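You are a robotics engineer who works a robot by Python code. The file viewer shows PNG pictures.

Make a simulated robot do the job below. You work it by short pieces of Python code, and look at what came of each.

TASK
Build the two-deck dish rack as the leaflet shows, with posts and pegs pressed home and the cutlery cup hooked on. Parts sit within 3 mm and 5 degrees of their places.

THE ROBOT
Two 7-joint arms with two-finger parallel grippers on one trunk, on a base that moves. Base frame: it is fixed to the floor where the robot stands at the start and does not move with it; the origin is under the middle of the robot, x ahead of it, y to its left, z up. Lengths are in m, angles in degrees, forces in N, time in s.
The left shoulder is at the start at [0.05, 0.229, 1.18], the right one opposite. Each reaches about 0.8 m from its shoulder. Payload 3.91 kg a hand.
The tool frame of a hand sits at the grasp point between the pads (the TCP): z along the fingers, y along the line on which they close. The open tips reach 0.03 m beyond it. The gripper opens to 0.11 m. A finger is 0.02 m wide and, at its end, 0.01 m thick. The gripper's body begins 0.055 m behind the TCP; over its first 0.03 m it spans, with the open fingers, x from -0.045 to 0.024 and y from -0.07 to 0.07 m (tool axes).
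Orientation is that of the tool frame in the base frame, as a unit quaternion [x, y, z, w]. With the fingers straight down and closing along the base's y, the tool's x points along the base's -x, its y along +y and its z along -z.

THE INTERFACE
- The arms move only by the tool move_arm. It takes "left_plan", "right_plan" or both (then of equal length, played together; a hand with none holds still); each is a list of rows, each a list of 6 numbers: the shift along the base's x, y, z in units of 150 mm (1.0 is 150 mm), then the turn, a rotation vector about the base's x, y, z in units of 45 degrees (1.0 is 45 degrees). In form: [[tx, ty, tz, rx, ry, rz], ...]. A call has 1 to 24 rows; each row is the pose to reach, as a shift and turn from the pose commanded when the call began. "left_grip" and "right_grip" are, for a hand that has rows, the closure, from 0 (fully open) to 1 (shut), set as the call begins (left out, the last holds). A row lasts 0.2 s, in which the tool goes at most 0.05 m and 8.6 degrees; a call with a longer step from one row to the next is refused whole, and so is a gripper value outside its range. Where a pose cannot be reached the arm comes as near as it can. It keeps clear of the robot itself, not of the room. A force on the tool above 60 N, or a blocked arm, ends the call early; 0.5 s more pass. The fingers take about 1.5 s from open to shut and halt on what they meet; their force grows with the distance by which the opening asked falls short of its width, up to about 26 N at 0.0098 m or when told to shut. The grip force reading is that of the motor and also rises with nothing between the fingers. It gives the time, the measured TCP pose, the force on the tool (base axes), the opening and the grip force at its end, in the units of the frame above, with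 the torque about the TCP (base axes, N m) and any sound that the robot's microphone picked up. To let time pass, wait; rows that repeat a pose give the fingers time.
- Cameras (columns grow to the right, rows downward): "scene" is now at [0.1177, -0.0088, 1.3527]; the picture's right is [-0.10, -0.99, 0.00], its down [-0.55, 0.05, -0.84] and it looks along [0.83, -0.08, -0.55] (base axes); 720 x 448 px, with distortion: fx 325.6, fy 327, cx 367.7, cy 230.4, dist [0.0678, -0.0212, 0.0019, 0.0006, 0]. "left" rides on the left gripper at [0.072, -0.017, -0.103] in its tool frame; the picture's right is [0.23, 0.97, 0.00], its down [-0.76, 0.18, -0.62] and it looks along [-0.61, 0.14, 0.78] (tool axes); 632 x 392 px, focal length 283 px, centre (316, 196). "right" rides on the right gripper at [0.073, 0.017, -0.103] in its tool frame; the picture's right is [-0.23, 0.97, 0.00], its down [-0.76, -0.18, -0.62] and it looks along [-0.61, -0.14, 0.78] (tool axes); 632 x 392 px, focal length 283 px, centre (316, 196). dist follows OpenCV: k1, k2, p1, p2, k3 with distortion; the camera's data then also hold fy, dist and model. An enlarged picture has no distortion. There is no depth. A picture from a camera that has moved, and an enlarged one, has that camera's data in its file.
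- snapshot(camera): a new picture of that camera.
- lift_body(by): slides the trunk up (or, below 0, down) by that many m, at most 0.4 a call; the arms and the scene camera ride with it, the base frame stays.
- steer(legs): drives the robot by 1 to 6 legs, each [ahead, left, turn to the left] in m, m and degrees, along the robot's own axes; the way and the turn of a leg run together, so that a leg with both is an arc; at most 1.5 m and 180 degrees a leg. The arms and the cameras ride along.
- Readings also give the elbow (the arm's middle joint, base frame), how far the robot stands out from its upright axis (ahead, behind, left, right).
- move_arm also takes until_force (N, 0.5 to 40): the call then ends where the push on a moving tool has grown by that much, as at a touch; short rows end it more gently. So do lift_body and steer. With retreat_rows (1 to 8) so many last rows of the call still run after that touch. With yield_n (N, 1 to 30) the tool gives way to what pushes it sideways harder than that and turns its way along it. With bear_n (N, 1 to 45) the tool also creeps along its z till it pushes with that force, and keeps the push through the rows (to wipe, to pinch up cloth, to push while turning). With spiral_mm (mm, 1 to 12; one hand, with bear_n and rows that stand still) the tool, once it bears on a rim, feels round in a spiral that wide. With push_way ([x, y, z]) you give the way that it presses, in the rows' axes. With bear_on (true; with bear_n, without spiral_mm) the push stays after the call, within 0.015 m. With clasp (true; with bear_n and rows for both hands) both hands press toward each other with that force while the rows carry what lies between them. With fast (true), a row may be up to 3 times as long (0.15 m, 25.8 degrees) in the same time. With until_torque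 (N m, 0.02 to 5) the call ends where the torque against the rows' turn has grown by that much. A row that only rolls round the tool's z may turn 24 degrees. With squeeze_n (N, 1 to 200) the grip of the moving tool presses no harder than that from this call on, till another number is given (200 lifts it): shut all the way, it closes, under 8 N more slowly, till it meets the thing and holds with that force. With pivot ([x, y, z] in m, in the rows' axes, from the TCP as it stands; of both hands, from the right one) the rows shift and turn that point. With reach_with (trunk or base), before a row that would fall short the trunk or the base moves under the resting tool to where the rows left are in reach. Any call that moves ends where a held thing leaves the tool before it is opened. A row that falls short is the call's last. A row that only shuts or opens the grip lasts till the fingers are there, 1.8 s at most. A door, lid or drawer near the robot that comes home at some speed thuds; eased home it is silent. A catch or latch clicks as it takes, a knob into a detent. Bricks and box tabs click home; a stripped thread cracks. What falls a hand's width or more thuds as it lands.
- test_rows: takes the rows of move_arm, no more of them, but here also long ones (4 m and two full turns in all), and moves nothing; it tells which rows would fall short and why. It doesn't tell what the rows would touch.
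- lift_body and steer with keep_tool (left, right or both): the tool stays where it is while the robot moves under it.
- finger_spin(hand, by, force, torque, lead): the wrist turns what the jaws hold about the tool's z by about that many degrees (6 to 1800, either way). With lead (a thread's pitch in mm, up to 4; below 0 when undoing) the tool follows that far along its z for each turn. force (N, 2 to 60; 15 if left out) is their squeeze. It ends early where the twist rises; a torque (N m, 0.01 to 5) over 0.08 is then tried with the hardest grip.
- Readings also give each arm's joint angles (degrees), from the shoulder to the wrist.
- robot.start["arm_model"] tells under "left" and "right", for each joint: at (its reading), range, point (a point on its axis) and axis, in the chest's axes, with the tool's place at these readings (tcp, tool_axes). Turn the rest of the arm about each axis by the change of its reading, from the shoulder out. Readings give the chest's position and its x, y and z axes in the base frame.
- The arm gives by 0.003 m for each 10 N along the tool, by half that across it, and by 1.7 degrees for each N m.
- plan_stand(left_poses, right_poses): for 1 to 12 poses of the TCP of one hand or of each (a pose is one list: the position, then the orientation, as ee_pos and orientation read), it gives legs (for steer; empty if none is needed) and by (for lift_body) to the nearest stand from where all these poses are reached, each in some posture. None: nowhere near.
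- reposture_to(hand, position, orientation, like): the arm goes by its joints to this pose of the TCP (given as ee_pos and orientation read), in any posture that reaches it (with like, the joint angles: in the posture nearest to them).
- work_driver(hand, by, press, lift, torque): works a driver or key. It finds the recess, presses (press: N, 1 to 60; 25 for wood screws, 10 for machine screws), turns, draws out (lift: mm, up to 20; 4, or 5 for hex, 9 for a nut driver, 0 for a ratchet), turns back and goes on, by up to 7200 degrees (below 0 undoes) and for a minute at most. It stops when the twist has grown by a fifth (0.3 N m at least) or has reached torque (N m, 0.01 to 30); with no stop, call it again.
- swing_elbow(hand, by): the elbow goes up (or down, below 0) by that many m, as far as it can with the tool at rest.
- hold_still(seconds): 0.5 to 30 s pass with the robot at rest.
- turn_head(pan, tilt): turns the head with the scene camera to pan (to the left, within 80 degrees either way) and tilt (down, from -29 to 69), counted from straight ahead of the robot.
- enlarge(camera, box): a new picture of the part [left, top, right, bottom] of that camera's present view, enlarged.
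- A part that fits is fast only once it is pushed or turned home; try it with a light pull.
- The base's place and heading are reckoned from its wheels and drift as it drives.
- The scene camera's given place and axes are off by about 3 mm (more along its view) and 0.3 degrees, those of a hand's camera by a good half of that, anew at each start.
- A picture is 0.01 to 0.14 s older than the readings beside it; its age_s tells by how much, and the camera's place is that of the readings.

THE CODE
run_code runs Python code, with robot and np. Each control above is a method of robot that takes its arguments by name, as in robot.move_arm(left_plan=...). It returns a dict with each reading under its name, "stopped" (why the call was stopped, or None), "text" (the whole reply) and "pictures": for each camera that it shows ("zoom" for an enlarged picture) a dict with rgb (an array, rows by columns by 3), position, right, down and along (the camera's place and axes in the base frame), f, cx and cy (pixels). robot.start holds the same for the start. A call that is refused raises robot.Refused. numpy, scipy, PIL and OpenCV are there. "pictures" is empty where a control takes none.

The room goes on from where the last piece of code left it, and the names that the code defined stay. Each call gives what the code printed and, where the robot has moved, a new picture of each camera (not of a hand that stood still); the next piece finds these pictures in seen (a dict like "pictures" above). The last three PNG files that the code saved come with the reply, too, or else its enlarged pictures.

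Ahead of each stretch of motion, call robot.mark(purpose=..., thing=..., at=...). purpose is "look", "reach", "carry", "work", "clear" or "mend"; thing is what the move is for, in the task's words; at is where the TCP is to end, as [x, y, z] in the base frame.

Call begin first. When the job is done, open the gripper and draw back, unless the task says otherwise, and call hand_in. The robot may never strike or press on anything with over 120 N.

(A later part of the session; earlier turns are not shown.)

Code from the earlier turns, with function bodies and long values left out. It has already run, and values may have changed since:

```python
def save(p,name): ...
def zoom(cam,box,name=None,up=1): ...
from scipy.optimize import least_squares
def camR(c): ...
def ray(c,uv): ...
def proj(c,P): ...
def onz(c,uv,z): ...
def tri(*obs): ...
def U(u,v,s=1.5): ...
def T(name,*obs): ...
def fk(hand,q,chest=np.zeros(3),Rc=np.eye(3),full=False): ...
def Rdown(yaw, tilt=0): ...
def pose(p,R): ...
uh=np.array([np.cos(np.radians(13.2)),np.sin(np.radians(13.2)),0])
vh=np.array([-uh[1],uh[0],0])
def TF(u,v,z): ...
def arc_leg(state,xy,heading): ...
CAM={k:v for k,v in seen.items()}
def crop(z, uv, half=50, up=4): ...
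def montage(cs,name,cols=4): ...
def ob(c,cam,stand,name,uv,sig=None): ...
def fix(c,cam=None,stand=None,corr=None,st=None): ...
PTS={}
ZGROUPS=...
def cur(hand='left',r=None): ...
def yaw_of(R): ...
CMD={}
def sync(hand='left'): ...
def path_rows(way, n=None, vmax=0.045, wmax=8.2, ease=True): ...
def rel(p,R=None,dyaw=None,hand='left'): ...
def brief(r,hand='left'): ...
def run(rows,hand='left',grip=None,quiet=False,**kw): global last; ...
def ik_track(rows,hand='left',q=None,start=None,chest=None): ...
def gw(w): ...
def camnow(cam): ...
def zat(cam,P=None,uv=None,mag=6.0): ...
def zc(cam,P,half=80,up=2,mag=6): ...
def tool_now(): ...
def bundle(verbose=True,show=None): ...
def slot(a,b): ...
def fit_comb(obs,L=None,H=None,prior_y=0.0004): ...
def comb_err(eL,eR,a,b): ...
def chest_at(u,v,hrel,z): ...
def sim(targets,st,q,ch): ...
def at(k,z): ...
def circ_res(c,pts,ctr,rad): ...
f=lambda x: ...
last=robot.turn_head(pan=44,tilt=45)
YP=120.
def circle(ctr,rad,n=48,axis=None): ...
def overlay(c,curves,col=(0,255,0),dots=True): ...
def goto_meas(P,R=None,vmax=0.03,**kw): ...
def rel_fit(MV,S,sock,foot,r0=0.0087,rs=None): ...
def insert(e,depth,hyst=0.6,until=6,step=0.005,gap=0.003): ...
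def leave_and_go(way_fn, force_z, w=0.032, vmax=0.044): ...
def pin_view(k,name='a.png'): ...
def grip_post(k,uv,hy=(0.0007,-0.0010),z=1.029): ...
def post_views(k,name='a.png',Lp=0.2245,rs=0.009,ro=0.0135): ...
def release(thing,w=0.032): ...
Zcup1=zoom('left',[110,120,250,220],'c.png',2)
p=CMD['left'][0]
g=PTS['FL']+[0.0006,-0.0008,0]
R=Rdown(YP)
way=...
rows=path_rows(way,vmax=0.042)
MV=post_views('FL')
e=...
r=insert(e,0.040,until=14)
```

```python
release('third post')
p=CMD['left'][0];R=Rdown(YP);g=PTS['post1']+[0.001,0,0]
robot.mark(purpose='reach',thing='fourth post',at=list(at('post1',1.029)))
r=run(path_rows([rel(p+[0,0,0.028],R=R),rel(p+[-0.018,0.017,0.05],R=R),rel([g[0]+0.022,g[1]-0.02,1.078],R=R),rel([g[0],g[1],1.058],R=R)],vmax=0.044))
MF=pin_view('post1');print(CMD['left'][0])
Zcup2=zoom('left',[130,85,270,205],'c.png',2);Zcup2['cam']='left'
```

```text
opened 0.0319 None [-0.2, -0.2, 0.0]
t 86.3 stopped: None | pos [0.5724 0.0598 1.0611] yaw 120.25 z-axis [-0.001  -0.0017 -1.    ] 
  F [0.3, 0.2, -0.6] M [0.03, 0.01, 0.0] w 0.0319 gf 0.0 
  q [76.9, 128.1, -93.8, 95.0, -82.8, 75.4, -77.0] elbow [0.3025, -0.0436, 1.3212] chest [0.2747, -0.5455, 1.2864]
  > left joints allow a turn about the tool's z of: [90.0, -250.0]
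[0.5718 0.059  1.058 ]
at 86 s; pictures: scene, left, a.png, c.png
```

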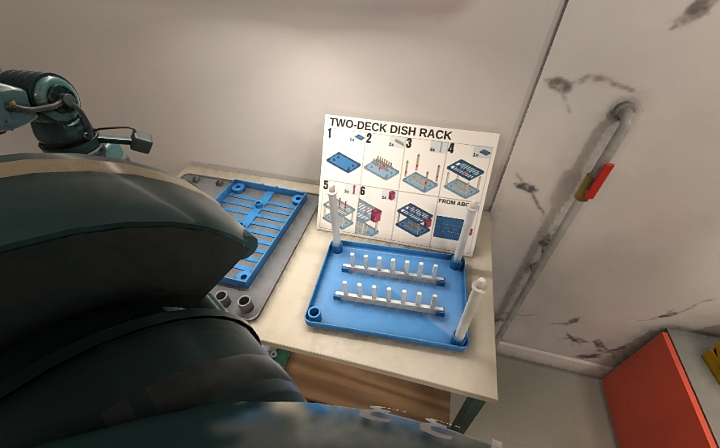

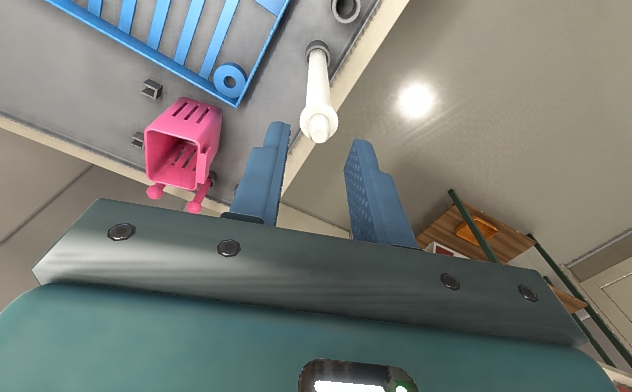

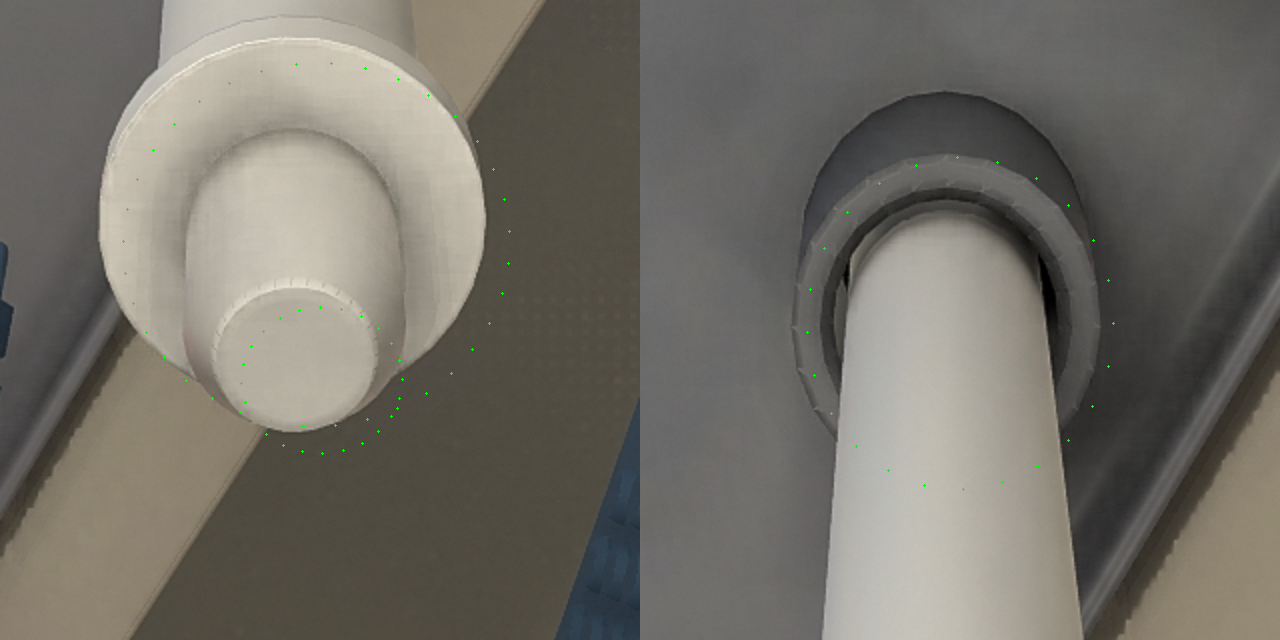

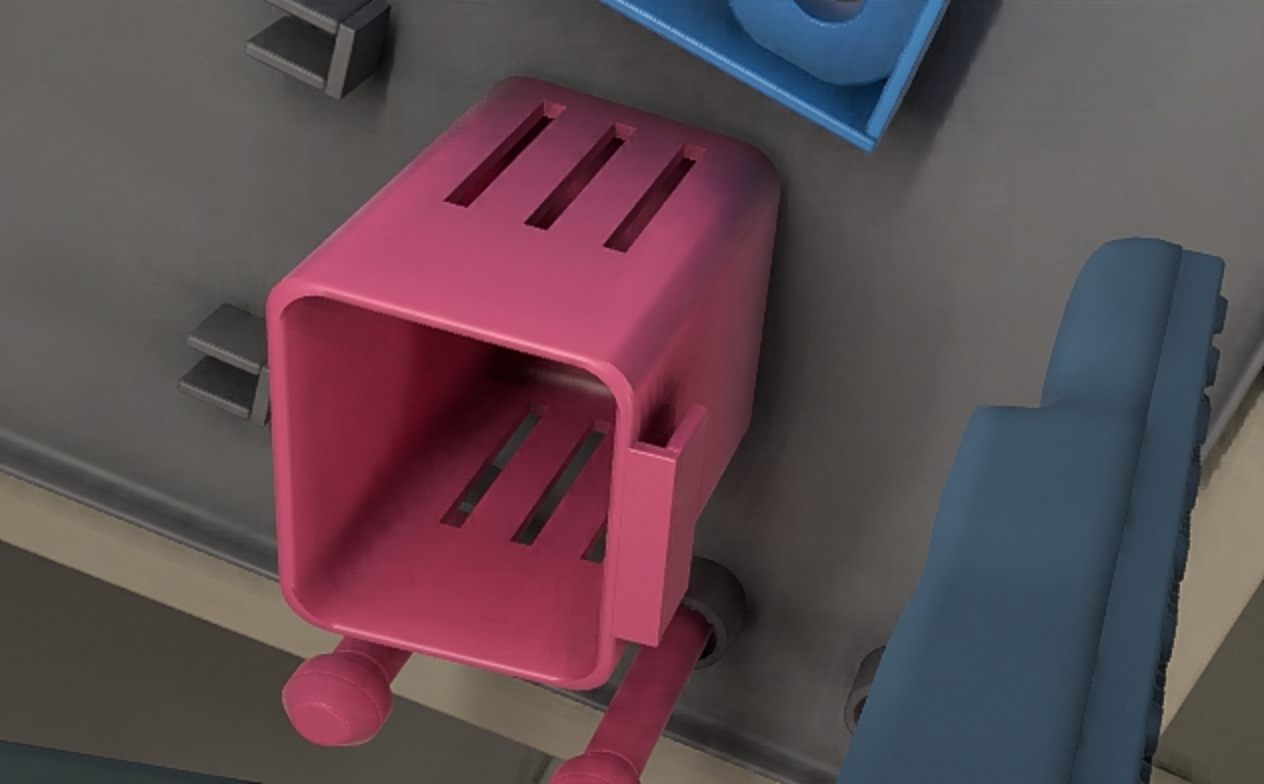

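```python
r=grip_post('post1',(296,359),hy=(0.0003,-0.0004),z=1.0293)
assert 0.0105<r['left_gripper_width']<0.0125
CMD['left']=(CMD['left'][0],tool_now()[1])
p=CMD['left'][0];g=PTS['NL']+[0.0004,0.0,0];R=Rdown(YP)
way=[rel(p+[0,0,0.04],R=R),rel(p+[0.008,-0.025,0.064],R=R),rel([g[0]-0.004,g[1]+0.03,1.093],R=R),rel([g[0],g[1],1.078],R=R),rel([g[0],g[1],1.064],R=R)]
rows=path_rows(way,vmax=0.042);print(len(rows))
t=robot.test_rows(left_plan=rows.tolist())['text'];print(t)
assert t.startswith('every row')
robot.mark(purpose='carry',thing='fourth post',at=[g[0],g[1],1.029])
r=run(rows)
MV=post_views('NL');print(CMD['left'][0])
```

```text
top [0.5729 0.059  1.015 ] was [0.5708 0.059  1.015 ]
at [0.5723 0.0587 1.0271] None
t 88.2 stopped: None | pos [0.5724 0.0586 1.0272] yaw 120.41 z-axis [-0.001  -0.0017 -1.    ] 
  F [-0.3, 1.1, 0.6] M [0.02, -0.01, 0.03] w 0.0115 gf 25.6 
  q [77.4, 126.5, -99.5, 94.3, -83.5, 70.0, -76.6] elbow [0.306, -0.041, 1.3187] chest [0.2748, -0.5456, 1.2864]
  > left_mean force: [-0.14, 0.06, 0.4]
  > right_mean force: [-0.29, -0.33, -0.28]
  > left joints allow a turn about the tool's z of: [90.0, -250.0]
12
every row is in reach
t 91.0 stopped: None | pos [ 0.6525 -0.2539  1.063 ] yaw 120.00 z-axis [ 0.0027  0.0007 -1.    ] 
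  F [-0.3, 0.7, -0.6] M [0.02, -0.02, -0.01] w 0.0115 gf 25.9 
  q [68.2, 100.0, -77.6, 133.4, -93.7, 80.8, -9.0] elbow [0.447, -0.0349, 1.3021] chest [0.2748, -0.5455, 1.2864]
  > left joints allow a turn about the tool's z of: [160.0, -180.0]
[ 0.6529 -0.253   1.064 ]
at 91 s; pictures: scene, left, a.png
```

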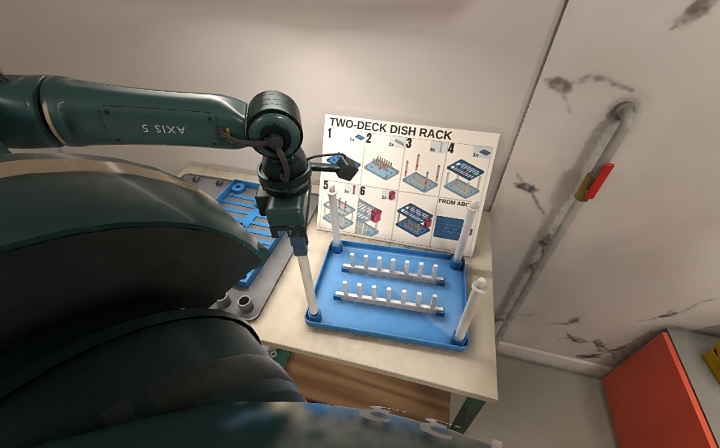

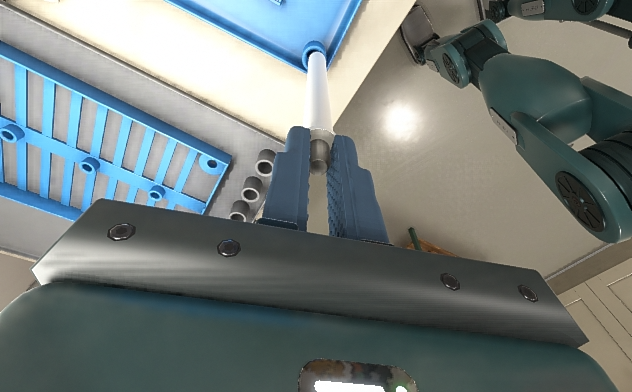

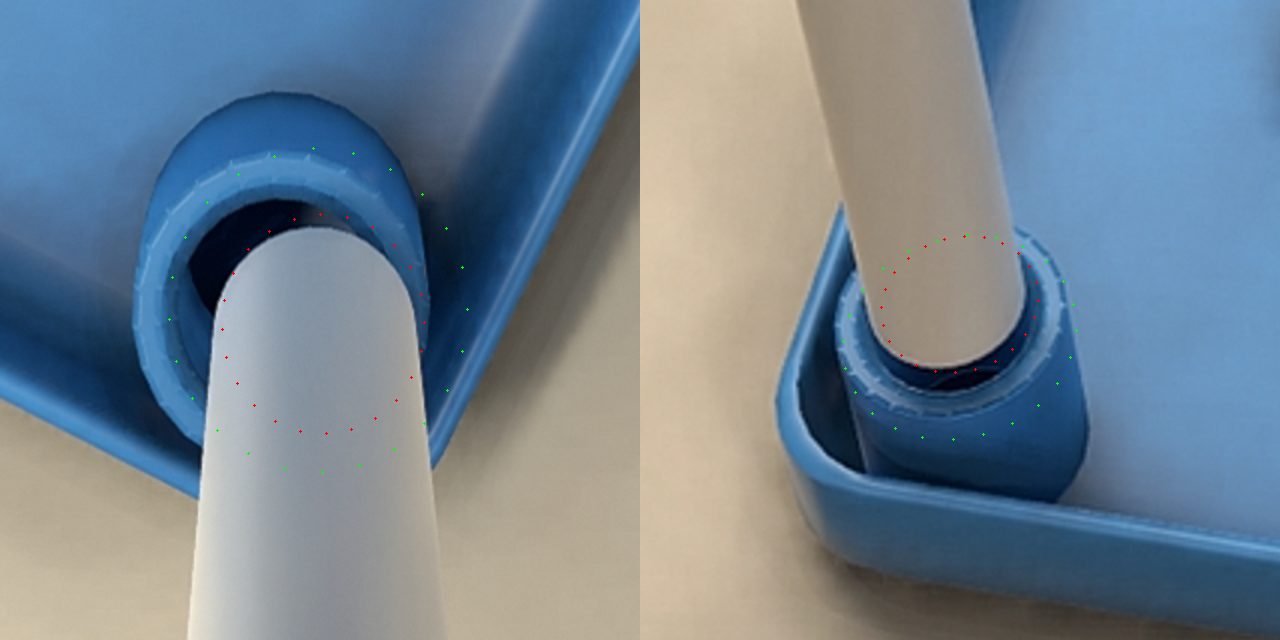

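```python
e=rel_fit(MV,PTS['NL'],
 [[(133,310),(143,255),(170,205),(225,162),(280,150),(345,166),(395,210),(427,290),(425,335),(143,370),(170,418),(200,445)],[(835,325),(845,370),(875,403),(925,418),(985,406),(1040,368),(1069,305),(1058,262),(1025,232),(850,278)]],
 [[(215,315),(230,275),(262,244),(317,226),(365,240),(398,270),(414,315)],[(873,325),(885,350),(910,365),(945,369),(985,358),(1015,328),(1025,292)]],rs=True,r0=0.009)
```

```text
left socket off [2.48 2.35] r 13.37 res 0.13
scene socket off [1.96 2.59] r 13.51 res 0.35
foot - socket mm [-2.3  -2.12  7.94] r 9.00 res 0.2
at 91 s; pictures: none, as the robot has not moved
```

```python
robot.mark(purpose='work',thing='fourth post',at=list(at('NL',1.027)-[e[0],e[1],0]))
p,R=cur();want=p-e;d=want-p+0.4*(p-CMD['left'][0]);d[2]=0
zs=[0.001,0.003,0.005,0.008]+list(np.arange(0.013,0.049,0.005));ks=[0.6,1]+[1]*20
r=run([np.r_[(d*k+[0,0,-z])/.15,0,0,0] for k,z in zip(ks,zs)],until_force=14)
p2=cur()[0];print('below rim mm %.1f'%((p[2]-p2[2]-e[2])*1e3),'xy off wanted',((p2-want)[:2]*1e3).round(2))
```

```text
t 93.9 stopped: stopped in row 12 (left hand): the force on the tool changed by as much as was asked; the commanded pose now lies on the row's line, as far along as the tool got | pos [ 0.6551 -0.252   1.0272] yaw 120.00 z-axis [ 0.0027  0.0007 -1.    ] 
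  F [-0.4, 0.8, -2.3] M [0.06, 0.04, 0.0] w 0.0115 gf 26.3 
  q [63.9, 98.2, -81.1, 131.5, -98.7, 75.0, -8.4] elbow [0.4618, -0.037, 1.3011] chest [0.2746, -0.5457, 1.2862]
  > left joints allow a turn about the tool's z of: [160.0, -180.0]
  > heard: snap
  > stopped in row 12 (left hand): the force on the tool changed by as much as was asked; the commanded pose now lies on the row's line, as far along as the tool got
below rim mm 27.9 xy off wanted [ 0.3  -0.22]
at 94 s; pictures: scene, left
```

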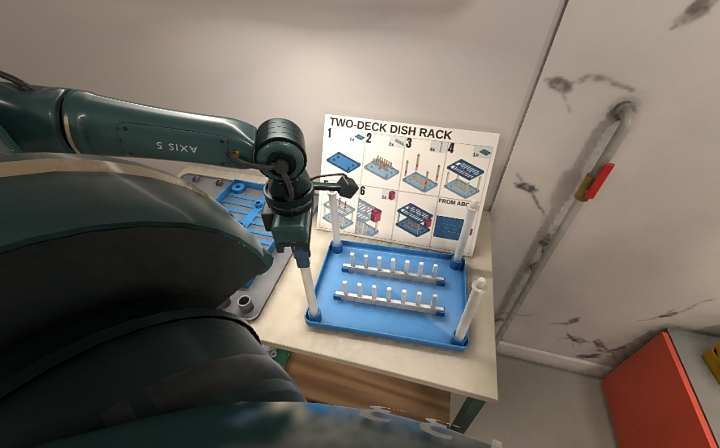

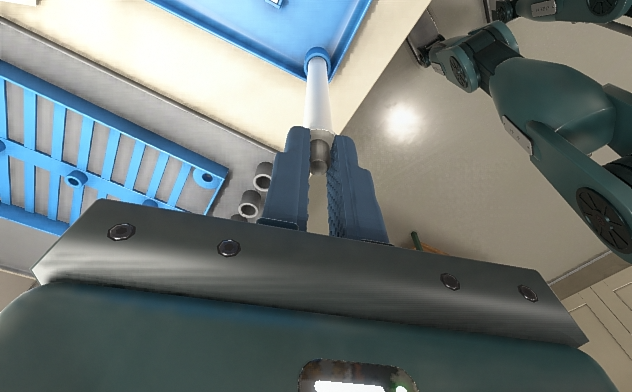

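```python
release('fourth post',w=0.040)
p=CMD['left'][0]
r=run(path_rows([rel(p+[0,0,0.035],dyaw=0),rel(p+[0.02,0.02,0.06],dyaw=-5)],vmax=0.04))
chC=chest_at(0.19,-0.44,-35,1.286)
q=np.array(last['left_joint angles']);p,R=cur()
Rc=np.array(last['chest axes']).T;pl=Rc.T@(p-np.array(last['chest position']));Rl=Rc.T@R
st=(chC[0]+chC[1]@pl,chC[1]@Rl);print(st[0],yaw_of(st[1]))
ctr=(PTS['NL']+PTS['FR'])/2
tg=[('deck',at('ds2',0.84),101),('up',TF(0.72,-0.2,1.09),70),('deck place',np.r_[ctr[:2],1.035],17),('mid',TF(0.66,-0.2,1.12),100),
 ('peg1',at('peg1',0.89),150),('peg3',at('peg3',0.89),150),('mid',TF(0.66,-0.2,1.13),130),('pegR',TF(0.695,-0.63,1.09),120),('pegL',TF(0.68,-0.44,1.09),120),('mid',TF(0.66,-0.2,1.13),150),('cup',TF(0.665,0.09,0.885),207),('mid',TF(0.66,-0.2,1.2),160),('cup place',TF(0.70,-0.74,1.06),107)]
q=sim(tg,st,q,chC)
```

```text
opened 0.0396 None [-0.7, -0.2, -0.2]
t 96.0 stopped: None | pos [ 0.6745 -0.2329  1.0909] yaw 114.75 z-axis [ 0.0044 -0.0005 -1.    ] 
  F [-0.2, 0.3, -0.8] M [0.02, -0.03, 0.02] w 0.0396 gf 0.0 
  q [68.8, 100.5, -72.2, 127.9, -89.0, 85.1, -20.2] elbow [0.4456, -0.037, 1.3052] chest [0.2748, -0.5456, 1.2864]
  > left joints allow a turn about the tool's z of: [150.0, -190.0]
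[ 0.7101 -0.1071  1.0905] 109.90960139265104
deck [ 50.  81. -97.  67. -75.  45. -76.] [0.577  0.0712 1.2395] 0.0
up [ 69. 104. -74. 114. -87.  84. -78.] [0.4833 0.1115 1.3117] 0.0
deck place [  72.   45.  -77.  101. -102.   92.  -87.] [ 0.6993 -0.0808  1.218 ] 0.0
mid [ 70. 113. -71. 127. -83.  86. -44.] [0.4345 0.1164 1.3276] 0.0
peg1 [  92.  126. -134.   68.  -73.   51.  -71.] [0.3576 0.1133 1.2657] 0.0
peg3 [ 111.  110. -149.   47.  -67.   57.  -74.] [0.4483 0.1139 1.2352] 0.0
mid [ 78. 113. -74. 127. -84.  91. -14.] [0.435  0.1181 1.3124] 0.0
pegR [ 81.  29. -78.  83. -99.  97.  15.] [ 0.7245 -0.1715  1.2469] 0.0
pegL [ 76.  65. -74. 116. -94.  95.  13.] [0.6547 0.0065 1.2545] 0.0
mid [ 76. 113. -73. 127. -83.  90.   6.] [0.4347 0.1178 1.3158] 0.0
cup [  88.  110. -135.   70.  -68.   47.   -1.] [0.4384 0.1188 1.2759] 0.0
mid [ 73. 112. -56. 123. -75. 101.  17.] [0.4418 0.1161 1.3261] 0.0
cup place [  79.    5.  -73.   49. -109.   95.   -9.] [ 0.7031 -0.299   1.2319] 0.0
at 96 s; pictures: scene, left
```

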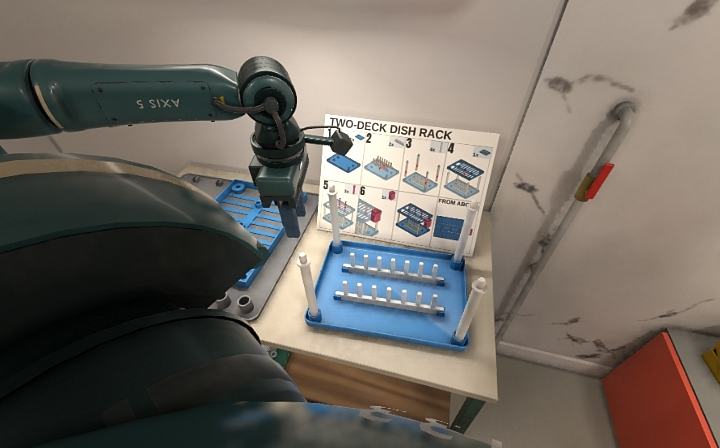

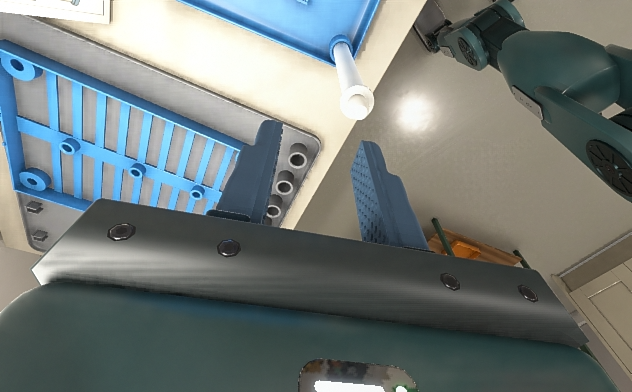

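```python
off={'NL':[.0025,.002],'FL':[.0015,.002],'FR':[.001,0],'NR':[0.001,0]}
PIN0={k:np.r_[PTS[k][:2]+off[k],1.015] for k in off}
ks=('NL','FL','FR','NR')
MH=montage([zc('scene',PIN0[k]-[0,0,.006],80,2) for k in ks]+[zc('left',PIN0['NL']-[0,0,.004],80,2,mag=4)]+[zc('left',PTS[k],80,2,mag=5) for k in('dFR','dFL','ds3')],'a.png')
cl=fix(camnow('left'),'left')
for uv in [(413,30),(420,50),(440,0)]:
    P=onz(cl,uv,0.02);print(P,P@uh,P@vh)
```

```text
[ 0.3468 -0.3769  0.02  ] 0.2515500726022984 -0.4461741240237102
[ 0.2749 -0.3502  0.02  ] 0.18770385744323445 -0.4037273506393433
[ 0.3441 -0.4923  0.02  ] 0.22261320865580514 -0.5578826983600513
at 96 s; pictures: a.png
```

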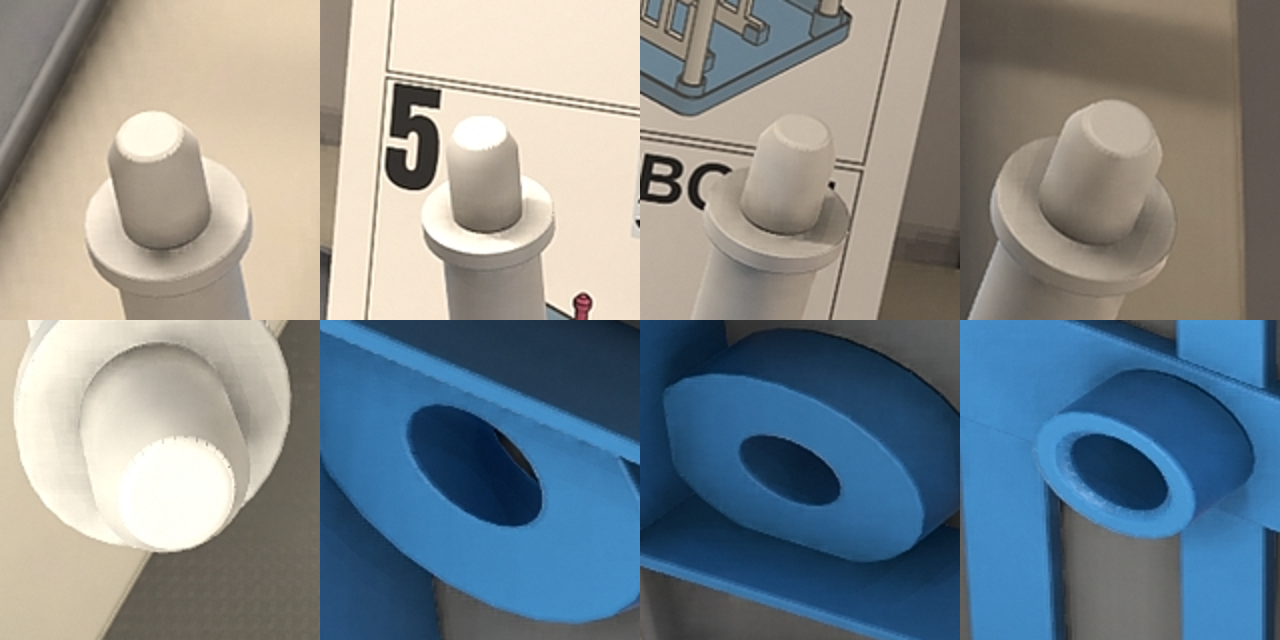

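```python
for k,c,uv in zip(ks,MH,[(149,134),(479,132),(803,133),(1119,127)]): ob(c,'scene','B','p'+k,uv);PTS['p'+k]=PIN0[k]
ob(MH[4],'left','B','pNL',(176,495),.0008)
for k,c,uv in zip(('dFR','dFL','ds3'),MH[5:],[(475,465),(790,470),(1115,473)]): ob(c,'left','B',k,uv,.0007)
ZGROUPS.append(['p'+k for k in ks])
robot.mark(purpose='reach',thing='upper deck',at=list(at('ds2',0.84)))
leg=arc_leg(last,TF(0.19,-0.44,0),13.2-35);print(leg)
last=robot.steer(legs=[leg]);brief(last);print(last['robot x, y, heading']);sync()
MH=montage([zc('scene',PIN0[k]-[0,0,.006],80,2) for k in ks]+[zc('left',PTS[k],80,2,mag=4) for k in('dFR','dFL','dNL','ds2')],'a.png')
```

```text
[-0.04383980960341291, 0.15446716303763108, -4.800000000000001]
t 98.1 stopped: None | pos [ 0.7065 -0.1064  1.0899] yaw 110.20 z-axis [ 0.0044 -0.0006 -1.    ] 
  F [-0.4, -0.5, -1.1] M [0.0, 0.03, -0.02] w 0.0396 gf 0.1 
  q [68.8, 100.5, -72.1, 128.0, -89.0, 85.1, -20.1] elbow [0.4996, 0.1075, 1.3048] chest [0.2839, -0.3854, 1.2867]
[0.2843, -0.3853, -21.8]
at 98 s; pictures: scene, right, left, a.png
```

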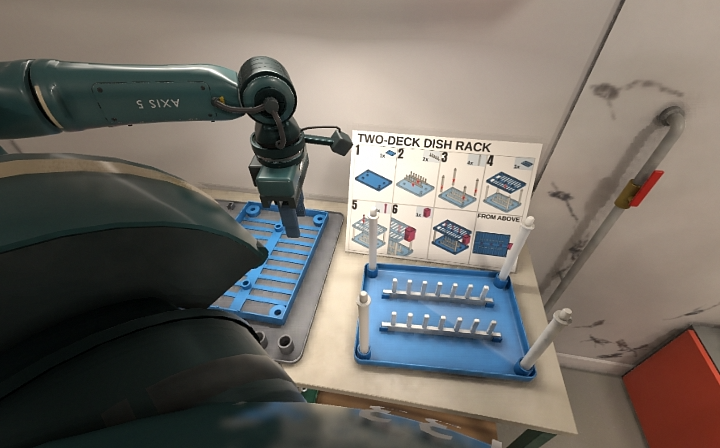

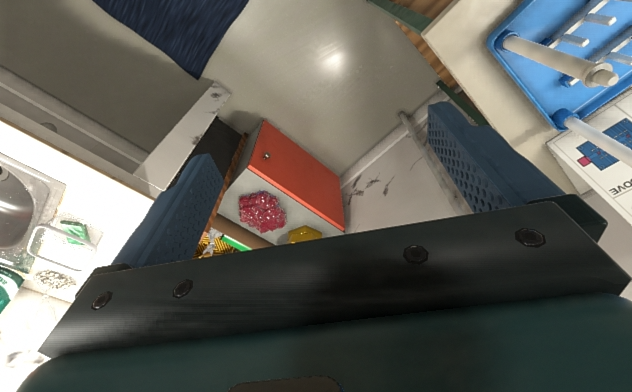

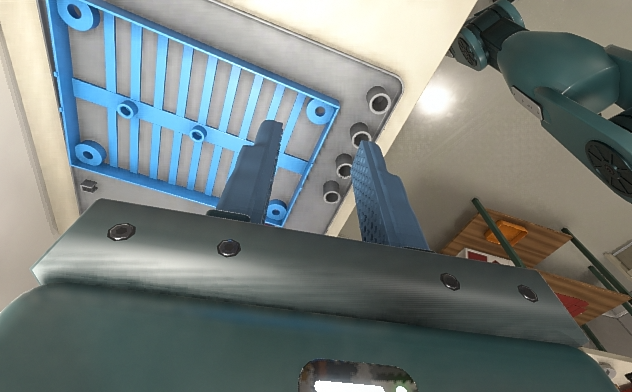

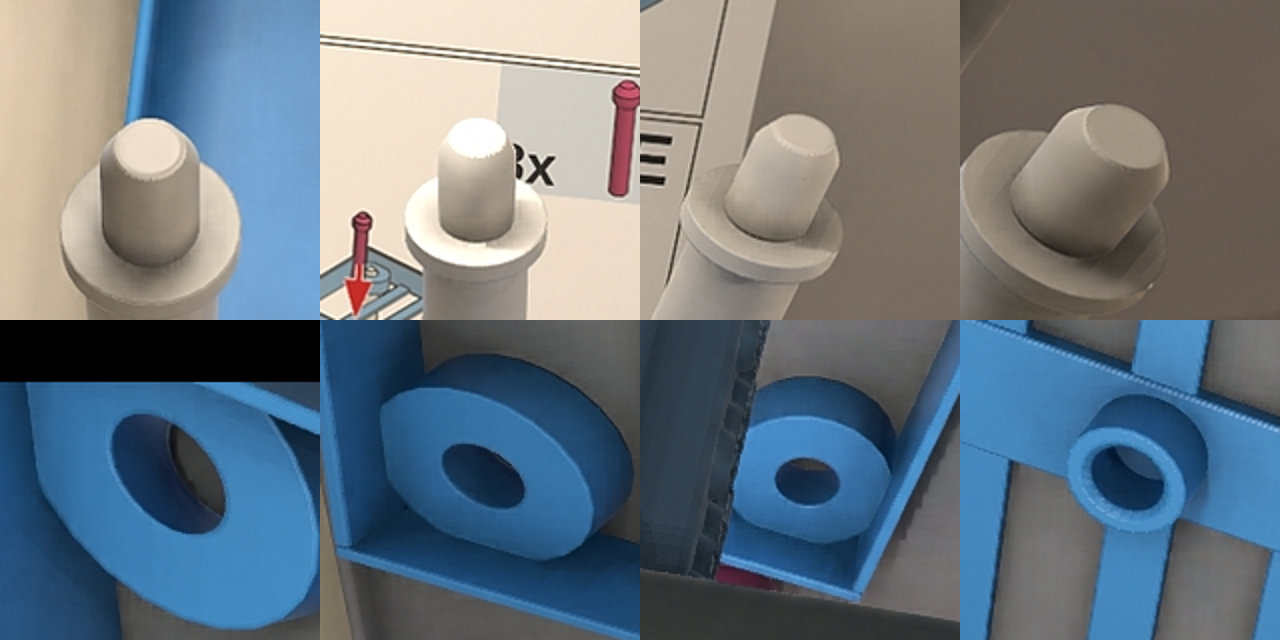

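```python
for k,c,uv in zip(ks,MH,[(149,147),(478,137),(808,134),(1123,136)]): ob(c,'scene','C','p'+k,uv)
for k,c,uv in zip(('dFR','dFL','dNL','ds2'),MH[4:],[(168.5,474),(483,476),(807,482),(1127.5,480)]): ob(c,'left','C',k,uv,.0006)
MI=montage([zc('scene',PTS[k],80,2) for k in('dFR','dFL','dNR','ds2')]+[zc('right',PIN0['NR']-[0,0,.004],80,2,mag=3),zc('left',PTS['dNR'],80,2,mag=4),zc('left',PTS['ds3'],80,2,mag=4),zc('scene',PTS['ds3'],80,2)],'a.png')
```

```text
at 98 s; pictures: a.png
```

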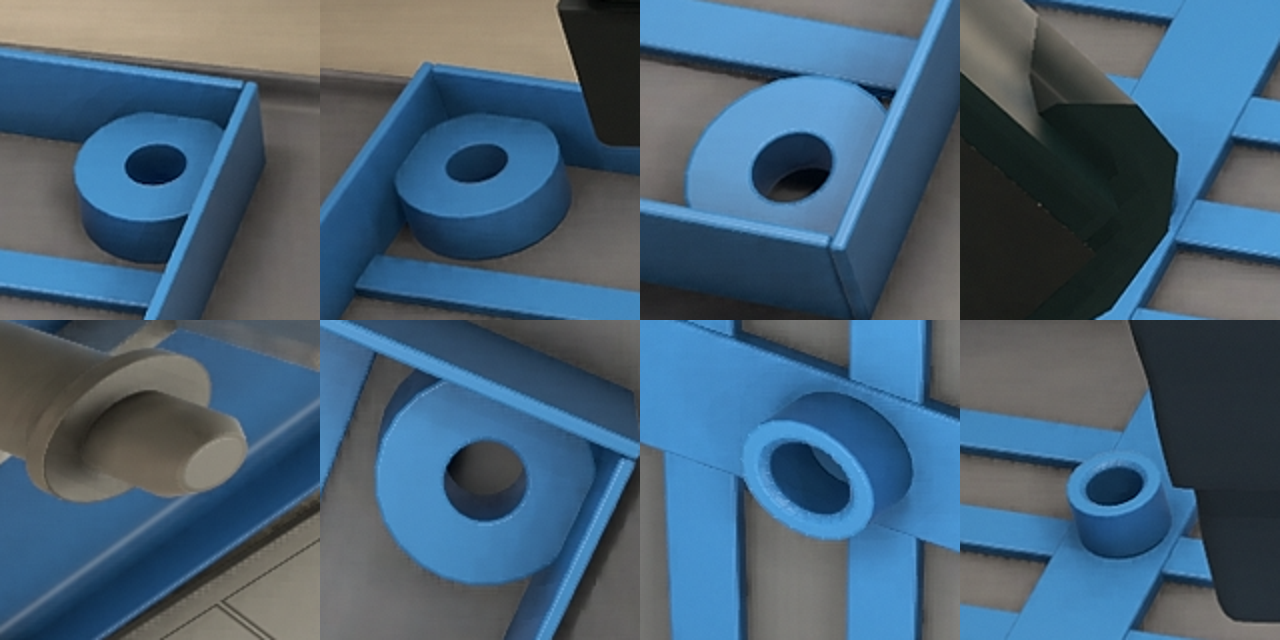

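```python
for k,c,uv in zip(('dFR','dFL','dNR'),MI,[(156,164),(476,163),(792,167)]): ob(c,'scene','C',k,uv)
ob(MI[4],'right','C','pNR',(213,463),.001);ob(MI[5],'left','C','dNR',(486,480),.0006);ob(MI[6],'left','C','ds3',(808,480),.0006);ob(MI[7],'scene','C','ds3',(1114,484))
REF='C'
bundle(show=['pNL','pFL','pFR','pNR','dNR','dNL','dFL','dFR','ds1','ds2','ds3','peg1','peg2','peg3'])
def rect(P):  # NL,FL,FR,NR
    P=np.array(P);c=P.mean(0);a=(P[1]-P[0]+P[2]-P[3])/2;b=(P[3]-P[0]+P[2]-P[1])/2
    la,lb=np.linalg.norm(a),np.linalg.norm(b);ha=np.degrees(np.arctan2(a[1],a[0]));hb=np.degrees(np.arctan2(b[1],b[0]))+90
    h=(ha*la**2+hb*lb**2)/(la**2+lb**2);print('centre',c,'sides %.4f %.4f headings %.2f %.2f -> %.2f'%(la,lb,ha,hb,h));return c,h
pc,ph=rect([PTS['p'+k] for k in ks]);dc,dh=rect([PTS['d'+k] for k in ks])
c=fix(MH[7]);S=PTS['ds2']
s=least_squares(lambda x:np.array(circ_res(c,[(1067,475),(1115,427),(1165,445),(1188,490),(1135,533),(1085,515)],np.r_[x[:2],S[2]],x[2]))*1e3,[*S[:2],.01],x_scale=1e-3);print('socket top',s.x)
s2=least_squares(lambda x:np.array(circ_res(c,[(1135,394),(1185,410),(1208,452),(1105,402)],np.r_[s.x[:2],x[0]],s.x[2]))*1e3,[S[2]-.012],x_scale=1e-3);print('spine top z',s2.x,s2.fun)
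c=fix(MI[5]);S=PTS['dNR']
s=least_squares(lambda x:np.array(circ_res(c,[(444,478),(485,438),(528,482),(487,522)],np.r_[x[:2],S[2]],x[2]))*1e3,[*S[:2],.007],x_scale=1e-3);print('hole',s.x)
```

```text
rms 0.7137431201027702
 outlier ds1 scene 0 [-3.2524 -0.6424]
 outlier c1t3 left A [-0.2855  3.0822]
scene [ 1.1125 -1.1506  0.8203] [ 0.0238 -0.0997  0.0564] sd [0.5984 0.7239 0.7071]
left [-1.6918  0.0289  1.4595] [-0.1226 -0.0777  0.078 ] sd [0.2465 0.4545 0.741 ]
right [-0.6483  0.9311  4.8895] [ 0.1221 -0.0048  0.1055] sd [0.9148 0.9699 1.3459]
stand 0 [-1.6689  0.4538] -0.015735428375146465
stand A [-1.9661 -0.6916] -0.03019612322749749
stand B [-1.9878  0.7705] -0.09672941808174693
  view left [0.4161 0.1281 1.1992] [-0.05  0.01 -0.05]
  view left [ 0.6499 -0.3204  1.1983] [-0.04 -0.01  0.01]
  view left [ 0.6601 -0.1541  1.1667] [-0.07  0.01  0.  ]
  view left [ 0.7205 -0.2924  1.195 ] [ 0.05 -0.02  0.04]
  view left [ 0.7488 -0.1705  1.1949] [ 0.05 -0.   -0.02]
  view left [0.8233 0.0798 1.1722] [ 0.11 -0.01  0.1 ]
  view left [0.8718 0.2845 1.0184] [-0.02  0.05 -0.02]
  view left [ 0.8776 -0.6269  1.035 ] [-0.03 -0.05 -0.04]
  view right [ 0.3311 -0.2308  1.2077] [ 0.03 -0.   -0.  ]
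  view right [ 0.3906 -0.5826  1.2072] [-0.03 -0.05  0.02]
  view right [ 0.5064 -0.7218  1.2996] [ 0.02  0.05 -0.  ]
  view scene [ 0.1177 -0.0088  1.3527] [-0.    0.04  0.03]
  view scene [ 0.3422 -0.2355  1.3538] [-0.03 -0.01  0.  ]
  view scene [ 0.3424 -0.2356  1.3562] [ 0.01  0.01 -0.06]
  view scene [ 0.3751 -0.5169  1.4408] [-0.03 -0.02  0.06]
  view scene [ 0.3751 -0.5168  1.4358] [0.03 0.01 0.01]
  view scene [ 0.3856 -0.3656  1.4408] [ 0.02 -0.04 -0.04]
pNL [ 0.6523 -0.2514  1.0153] [0.4 0.4 0.9]
pFL [ 0.8432 -0.1932  1.0154] [0.7 0.5 0.9]
pFR [ 0.9308 -0.4802  1.0154] [0.9 0.6 0.9]
pNR [ 0.7397 -0.538   1.0154] [0.7 0.5 0.9]
dNR [ 0.6623 -0.0459  0.817 ] [0.4 0.4 0.9]
dNL [0.6252 0.1509 0.8169] [0.6 0.5 0.8]
dFL [0.9192 0.2068 0.8171] [0.7 0.6 0.9]
dFR [0.9569 0.0104 0.8169] [0.6 0.6 0.8]
ds1 [0.6977 0.0631 0.8212] [0.5 0.5 0.8]
ds2 [0.791  0.0804 0.8215] [0.5 0.5 0.8]
ds3 [0.8843 0.0982 0.8214] [0.6 0.6 0.8]
peg1 [0.5219 0.2832 0.8845] [0.7 0.6 0.8]
peg2 [0.5705 0.2947 0.8844] [0.7 0.6 0.8]
peg3 [0.6195 0.3059 0.8844] [0.7 0.6 0.8]
centre [ 0.7915 -0.3657  1.0154] sides 0.1996 0.2999 headings 16.89 16.96 -> 16.94
centre [0.7909 0.0805 0.817 ] sides 0.2996 0.2001 headings 10.78 10.76 -> 10.78
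socket top [0.791  0.0804 0.0108]
spine top z [0.8081] [-0.1202  0.3161 -0.4232  0.1517]
hole [ 0.6627 -0.0463  0.0073]
at 98 s; pictures: none, as the robot has not moved
```

```python
CMD['left']=(CMD['left'][0],tool_now()[1])
g=PTS['ds2'];R=Rdown(dh+90)
rows=path_rows([rel([g[0]-0.02,g[1]-0.04,0.97],R=Rdown(103)),rel([g[0],g[1],0.895],R=R),rel([g[0],g[1],0.858],R=R)],vmax=0.042)
t=robot.test_rows(left_plan=rows.tolist())['text'];print(t,len(rows))
r=run(rows)
c1=zc('left',g,180,2,mag=4);save(overlay(c1,[circle(g,.0108,24)]),'a.png');print(CMD['left'][0])
```

```text
every row is in reach 10
t 100.9 stopped: None | pos [0.7903 0.0807 0.8616] yaw 100.71 z-axis [ 0. -0. -1.] 
  F [-0.6, -0.1, 0.2] M [0.0, -0.03, -0.04] w 0.0396 gf 0.1 
  q [48.8, 83.6, -92.1, 71.2, -78.3, 47.9, -74.5] elbow [0.5632, 0.0777, 1.2471] chest [0.2824, -0.3842, 1.2857]
  > left joints allow a turn about the tool's z of: [90.0, -240.0]
[0.791  0.0804 0.858 ]
at 101 s; pictures: scene, left, a.png
```

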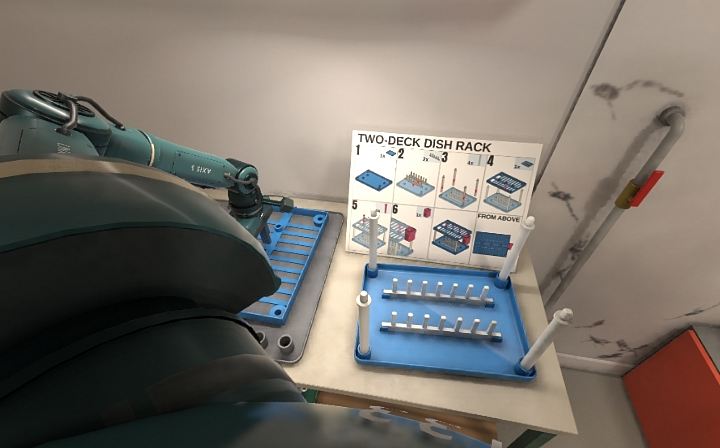

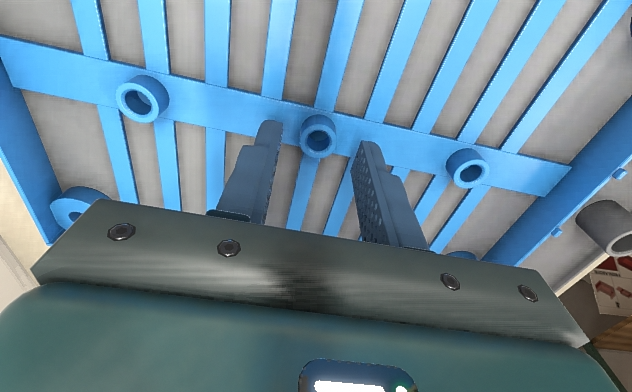

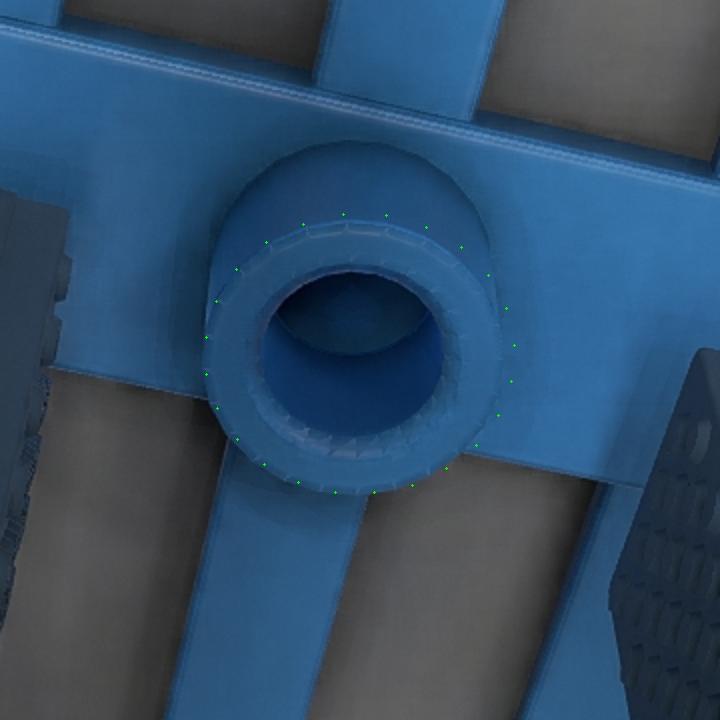

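```python
r=run([[0.0006/.15*k,0,-z/.15,0,0,0] for k,z in [(0.5,0.007),(1,0.014),(1,0.018),(1,0.020)]],until_force=3)
if cur()[0][2]<0.8412:
    r=run([[0]*6],grip=1.0)
```

```text
t 102.2 stopped: None | pos [0.7936 0.0802 0.8425] yaw 100.87 z-axis [ 0. -0. -1.] 
  F [0.0, -1.1, 0.4] M [-0.01, -0.02, 0.01] w 0.0396 gf 0.1 
  q [46.9, 80.7, -92.6, 67.5, -76.5, 46.0, -76.2] elbow [0.5701, 0.072, 1.2404] chest [0.2825, -0.3842, 1.2857]
  > left joints allow a turn about the tool's z of: [90.0, -250.0]
at 102 s; pictures: scene, left
```

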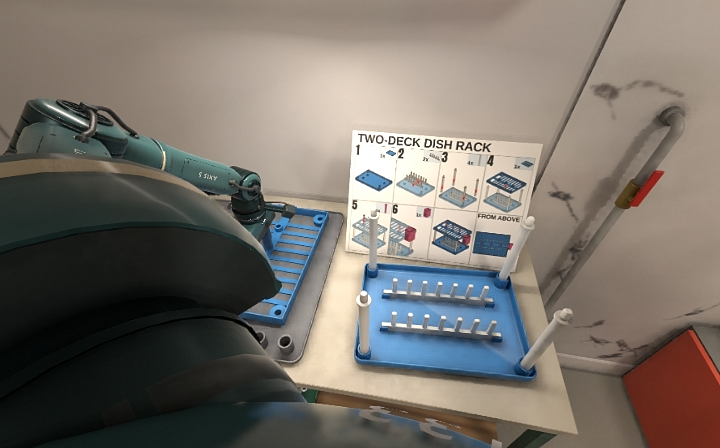

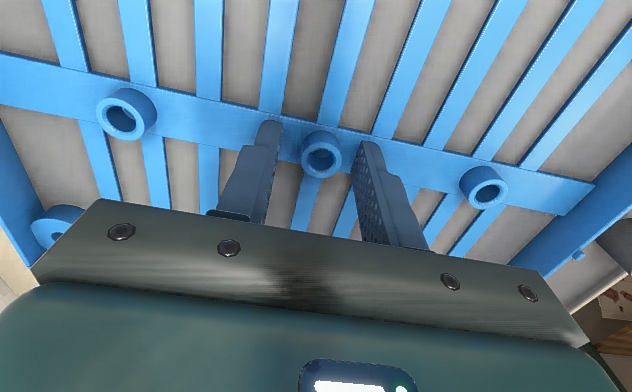

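```python
CMD['left']=(cur()[0],CMD['left'][1])
r=run([[-0.0020/.15*k,0.0002/.15*k,-0.0032/.15*k,0,0,0] for k in (0.7,1)],until_force=3)
r=run([[0]*6],grip=1.0)
GR=tool_now()
ksd=('ds3','ds2','ds1')
MJ=montage([zc('left',PTS[k],160,1,mag=4) for k in ksd],'a.png',3)
```

```text
t 102.9 stopped: None | pos [0.7909 0.0809 0.8391] yaw 100.87 z-axis [ 0. -0. -1.] 
  F [1.3, 1.4, 1.5] M [0.01, 0.02, 0.05] w 0.0395 gf 0.1 
  q [46.4, 80.6, -92.7, 67.5, -76.4, 45.2, -76.1] elbow [0.5723, 0.0732, 1.2376] chest [0.2824, -0.3842, 1.2857]
  > left joints allow a turn about the tool's z of: [90.0, -250.0]
t 103.7 stopped: None | pos [0.7904 0.0805 0.8393] yaw 100.71 z-axis [ 0. -0. -1.] 
  F [-0.5, 0.2, 0.4] M [0.03, 0.03, -0.01] w 0.0207 gf 26.0 
  q [46.5, 80.6, -92.7, 67.7, -76.4, 45.3, -76.0] elbow [0.5709, 0.0737, 1.2349] chest [0.2823, -0.3843, 1.2857]
  > left_mean force: [0.07, -0.21, 0.55]
  > right_mean force: [-0.01, 0.14, -0.06]
  > left joints allow a turn about the tool's z of: [90.0, -250.0]
at 104 s; pictures: scene, left, a.png
```

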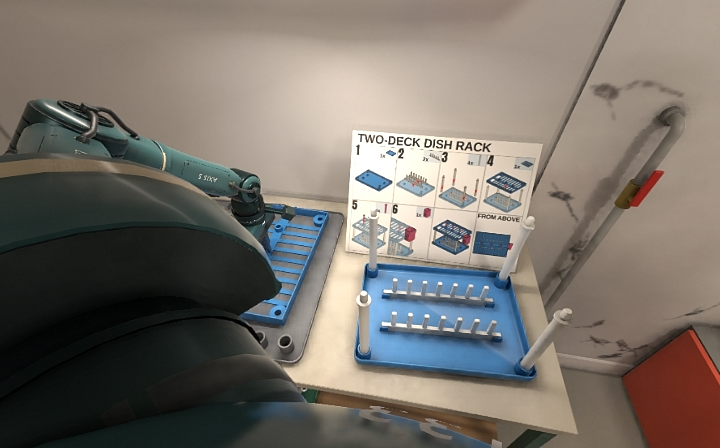

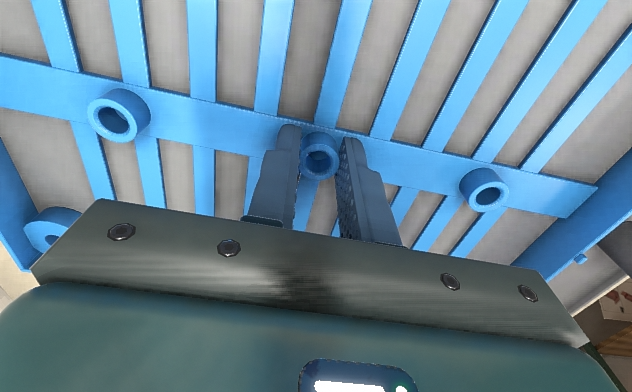

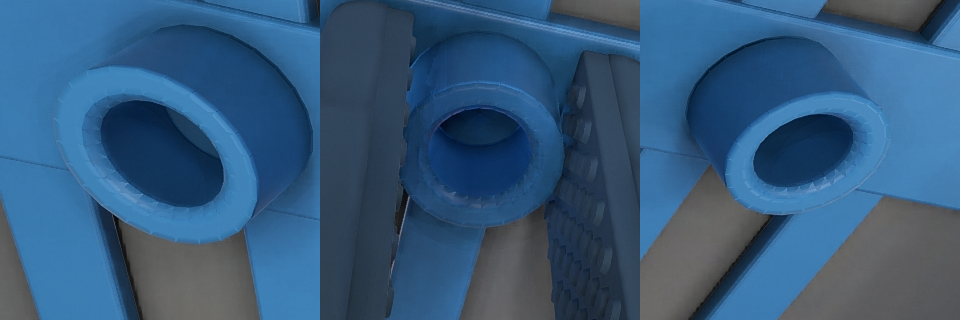

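```python
robot.mark(purpose='carry',thing='upper deck',at=[pc[0],pc[1],1.034])
CMD['left']=(cur()[0],tool_now()[1])
ref_img=np.array(camnow('left')['rgb']).copy()
p=CMD['left'][0]
r=run(path_rows([rel(p+[0,0,0.06],dyaw=0)],vmax=0.02))
p,R=tool_now()
loc={k:GR[1].T@(PTS[k]-GR[0]) for k in ('ds1','ds2','ds3','dNL','dFL','dFR','dNR')}
MJ2=montage([zc('left',p+R@loc[k],160,1,mag=4) for k in ksd],'a.png',3)
```

```text
t 105.1 stopped: None | pos [0.7898 0.0799 0.8976] yaw 100.71 z-axis [ 0. -0. -1.] 
  F [0.2, -1.2, -1.7] M [0.03, 0.01, 0.03] w 0.0207 gf 26.1 
  q [50.6, 88.6, -88.9, 76.9, -81.0, 52.6, -72.4] elbow [0.5508, 0.0877, 1.2687] chest [0.2826, -0.384, 1.2857]
  > left joints allow a turn about the tool's z of: [100.0, -240.0]
at 105 s; pictures: scene, left, a.png
```

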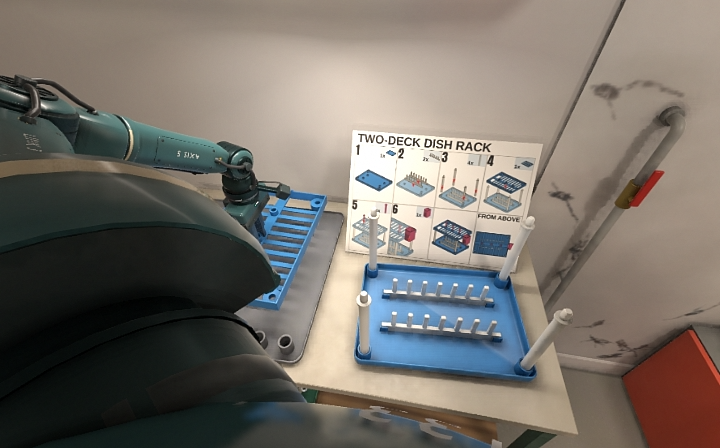

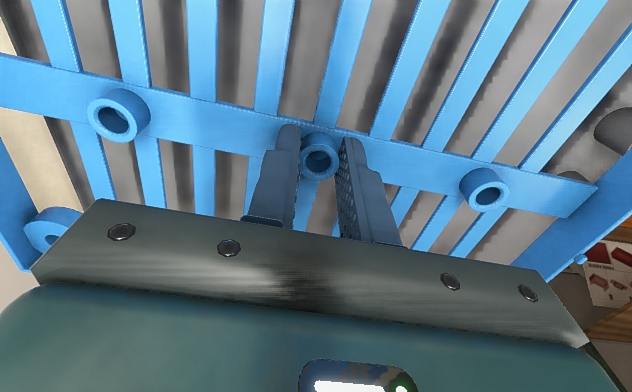

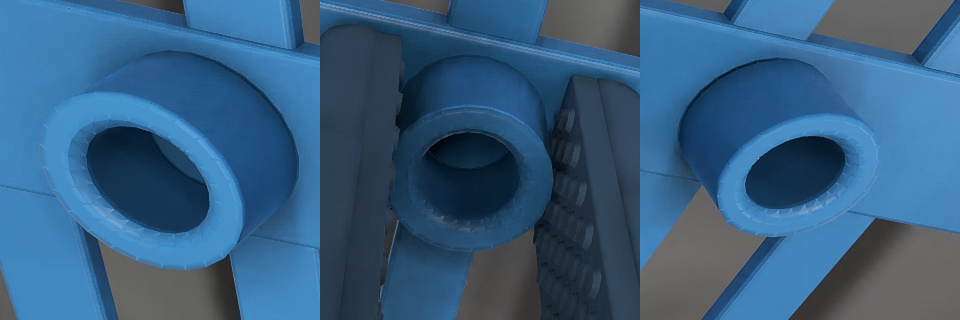

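```python
s=robot.snapshot(camera='left');print(s.keys());print(s['text'][:600])
c=s['pictures']['left'];p,R=tool_now();print('cam in tool',R.T@(c['position']-p),c['position'],CAM['left']['position'],seen['left']['position'])
print('at grip',GR[1].T@(MJ[0]['position']-GR[0]))
d=np.abs(np.array(c['rgb']).astype(float)-ref_img).mean(2);print(d[95:140,90:150].mean(),d[170:210,460:505].mean())
```

```text
dict_keys(['stopped', 'text', 'taken', 'pictures'])
taken
cam in tool [ 0.0716 -0.0183 -0.1056] [0.8209 0.0128 1.0031] [0.8209 0.0128 1.0031] [0.8209 0.0128 1.0031]
at grip [ 0.074  -0.0175 -0.1035]
10.691851851851851 11.237592592592593
at 105 s; pictures: none, as the robot has not moved
```

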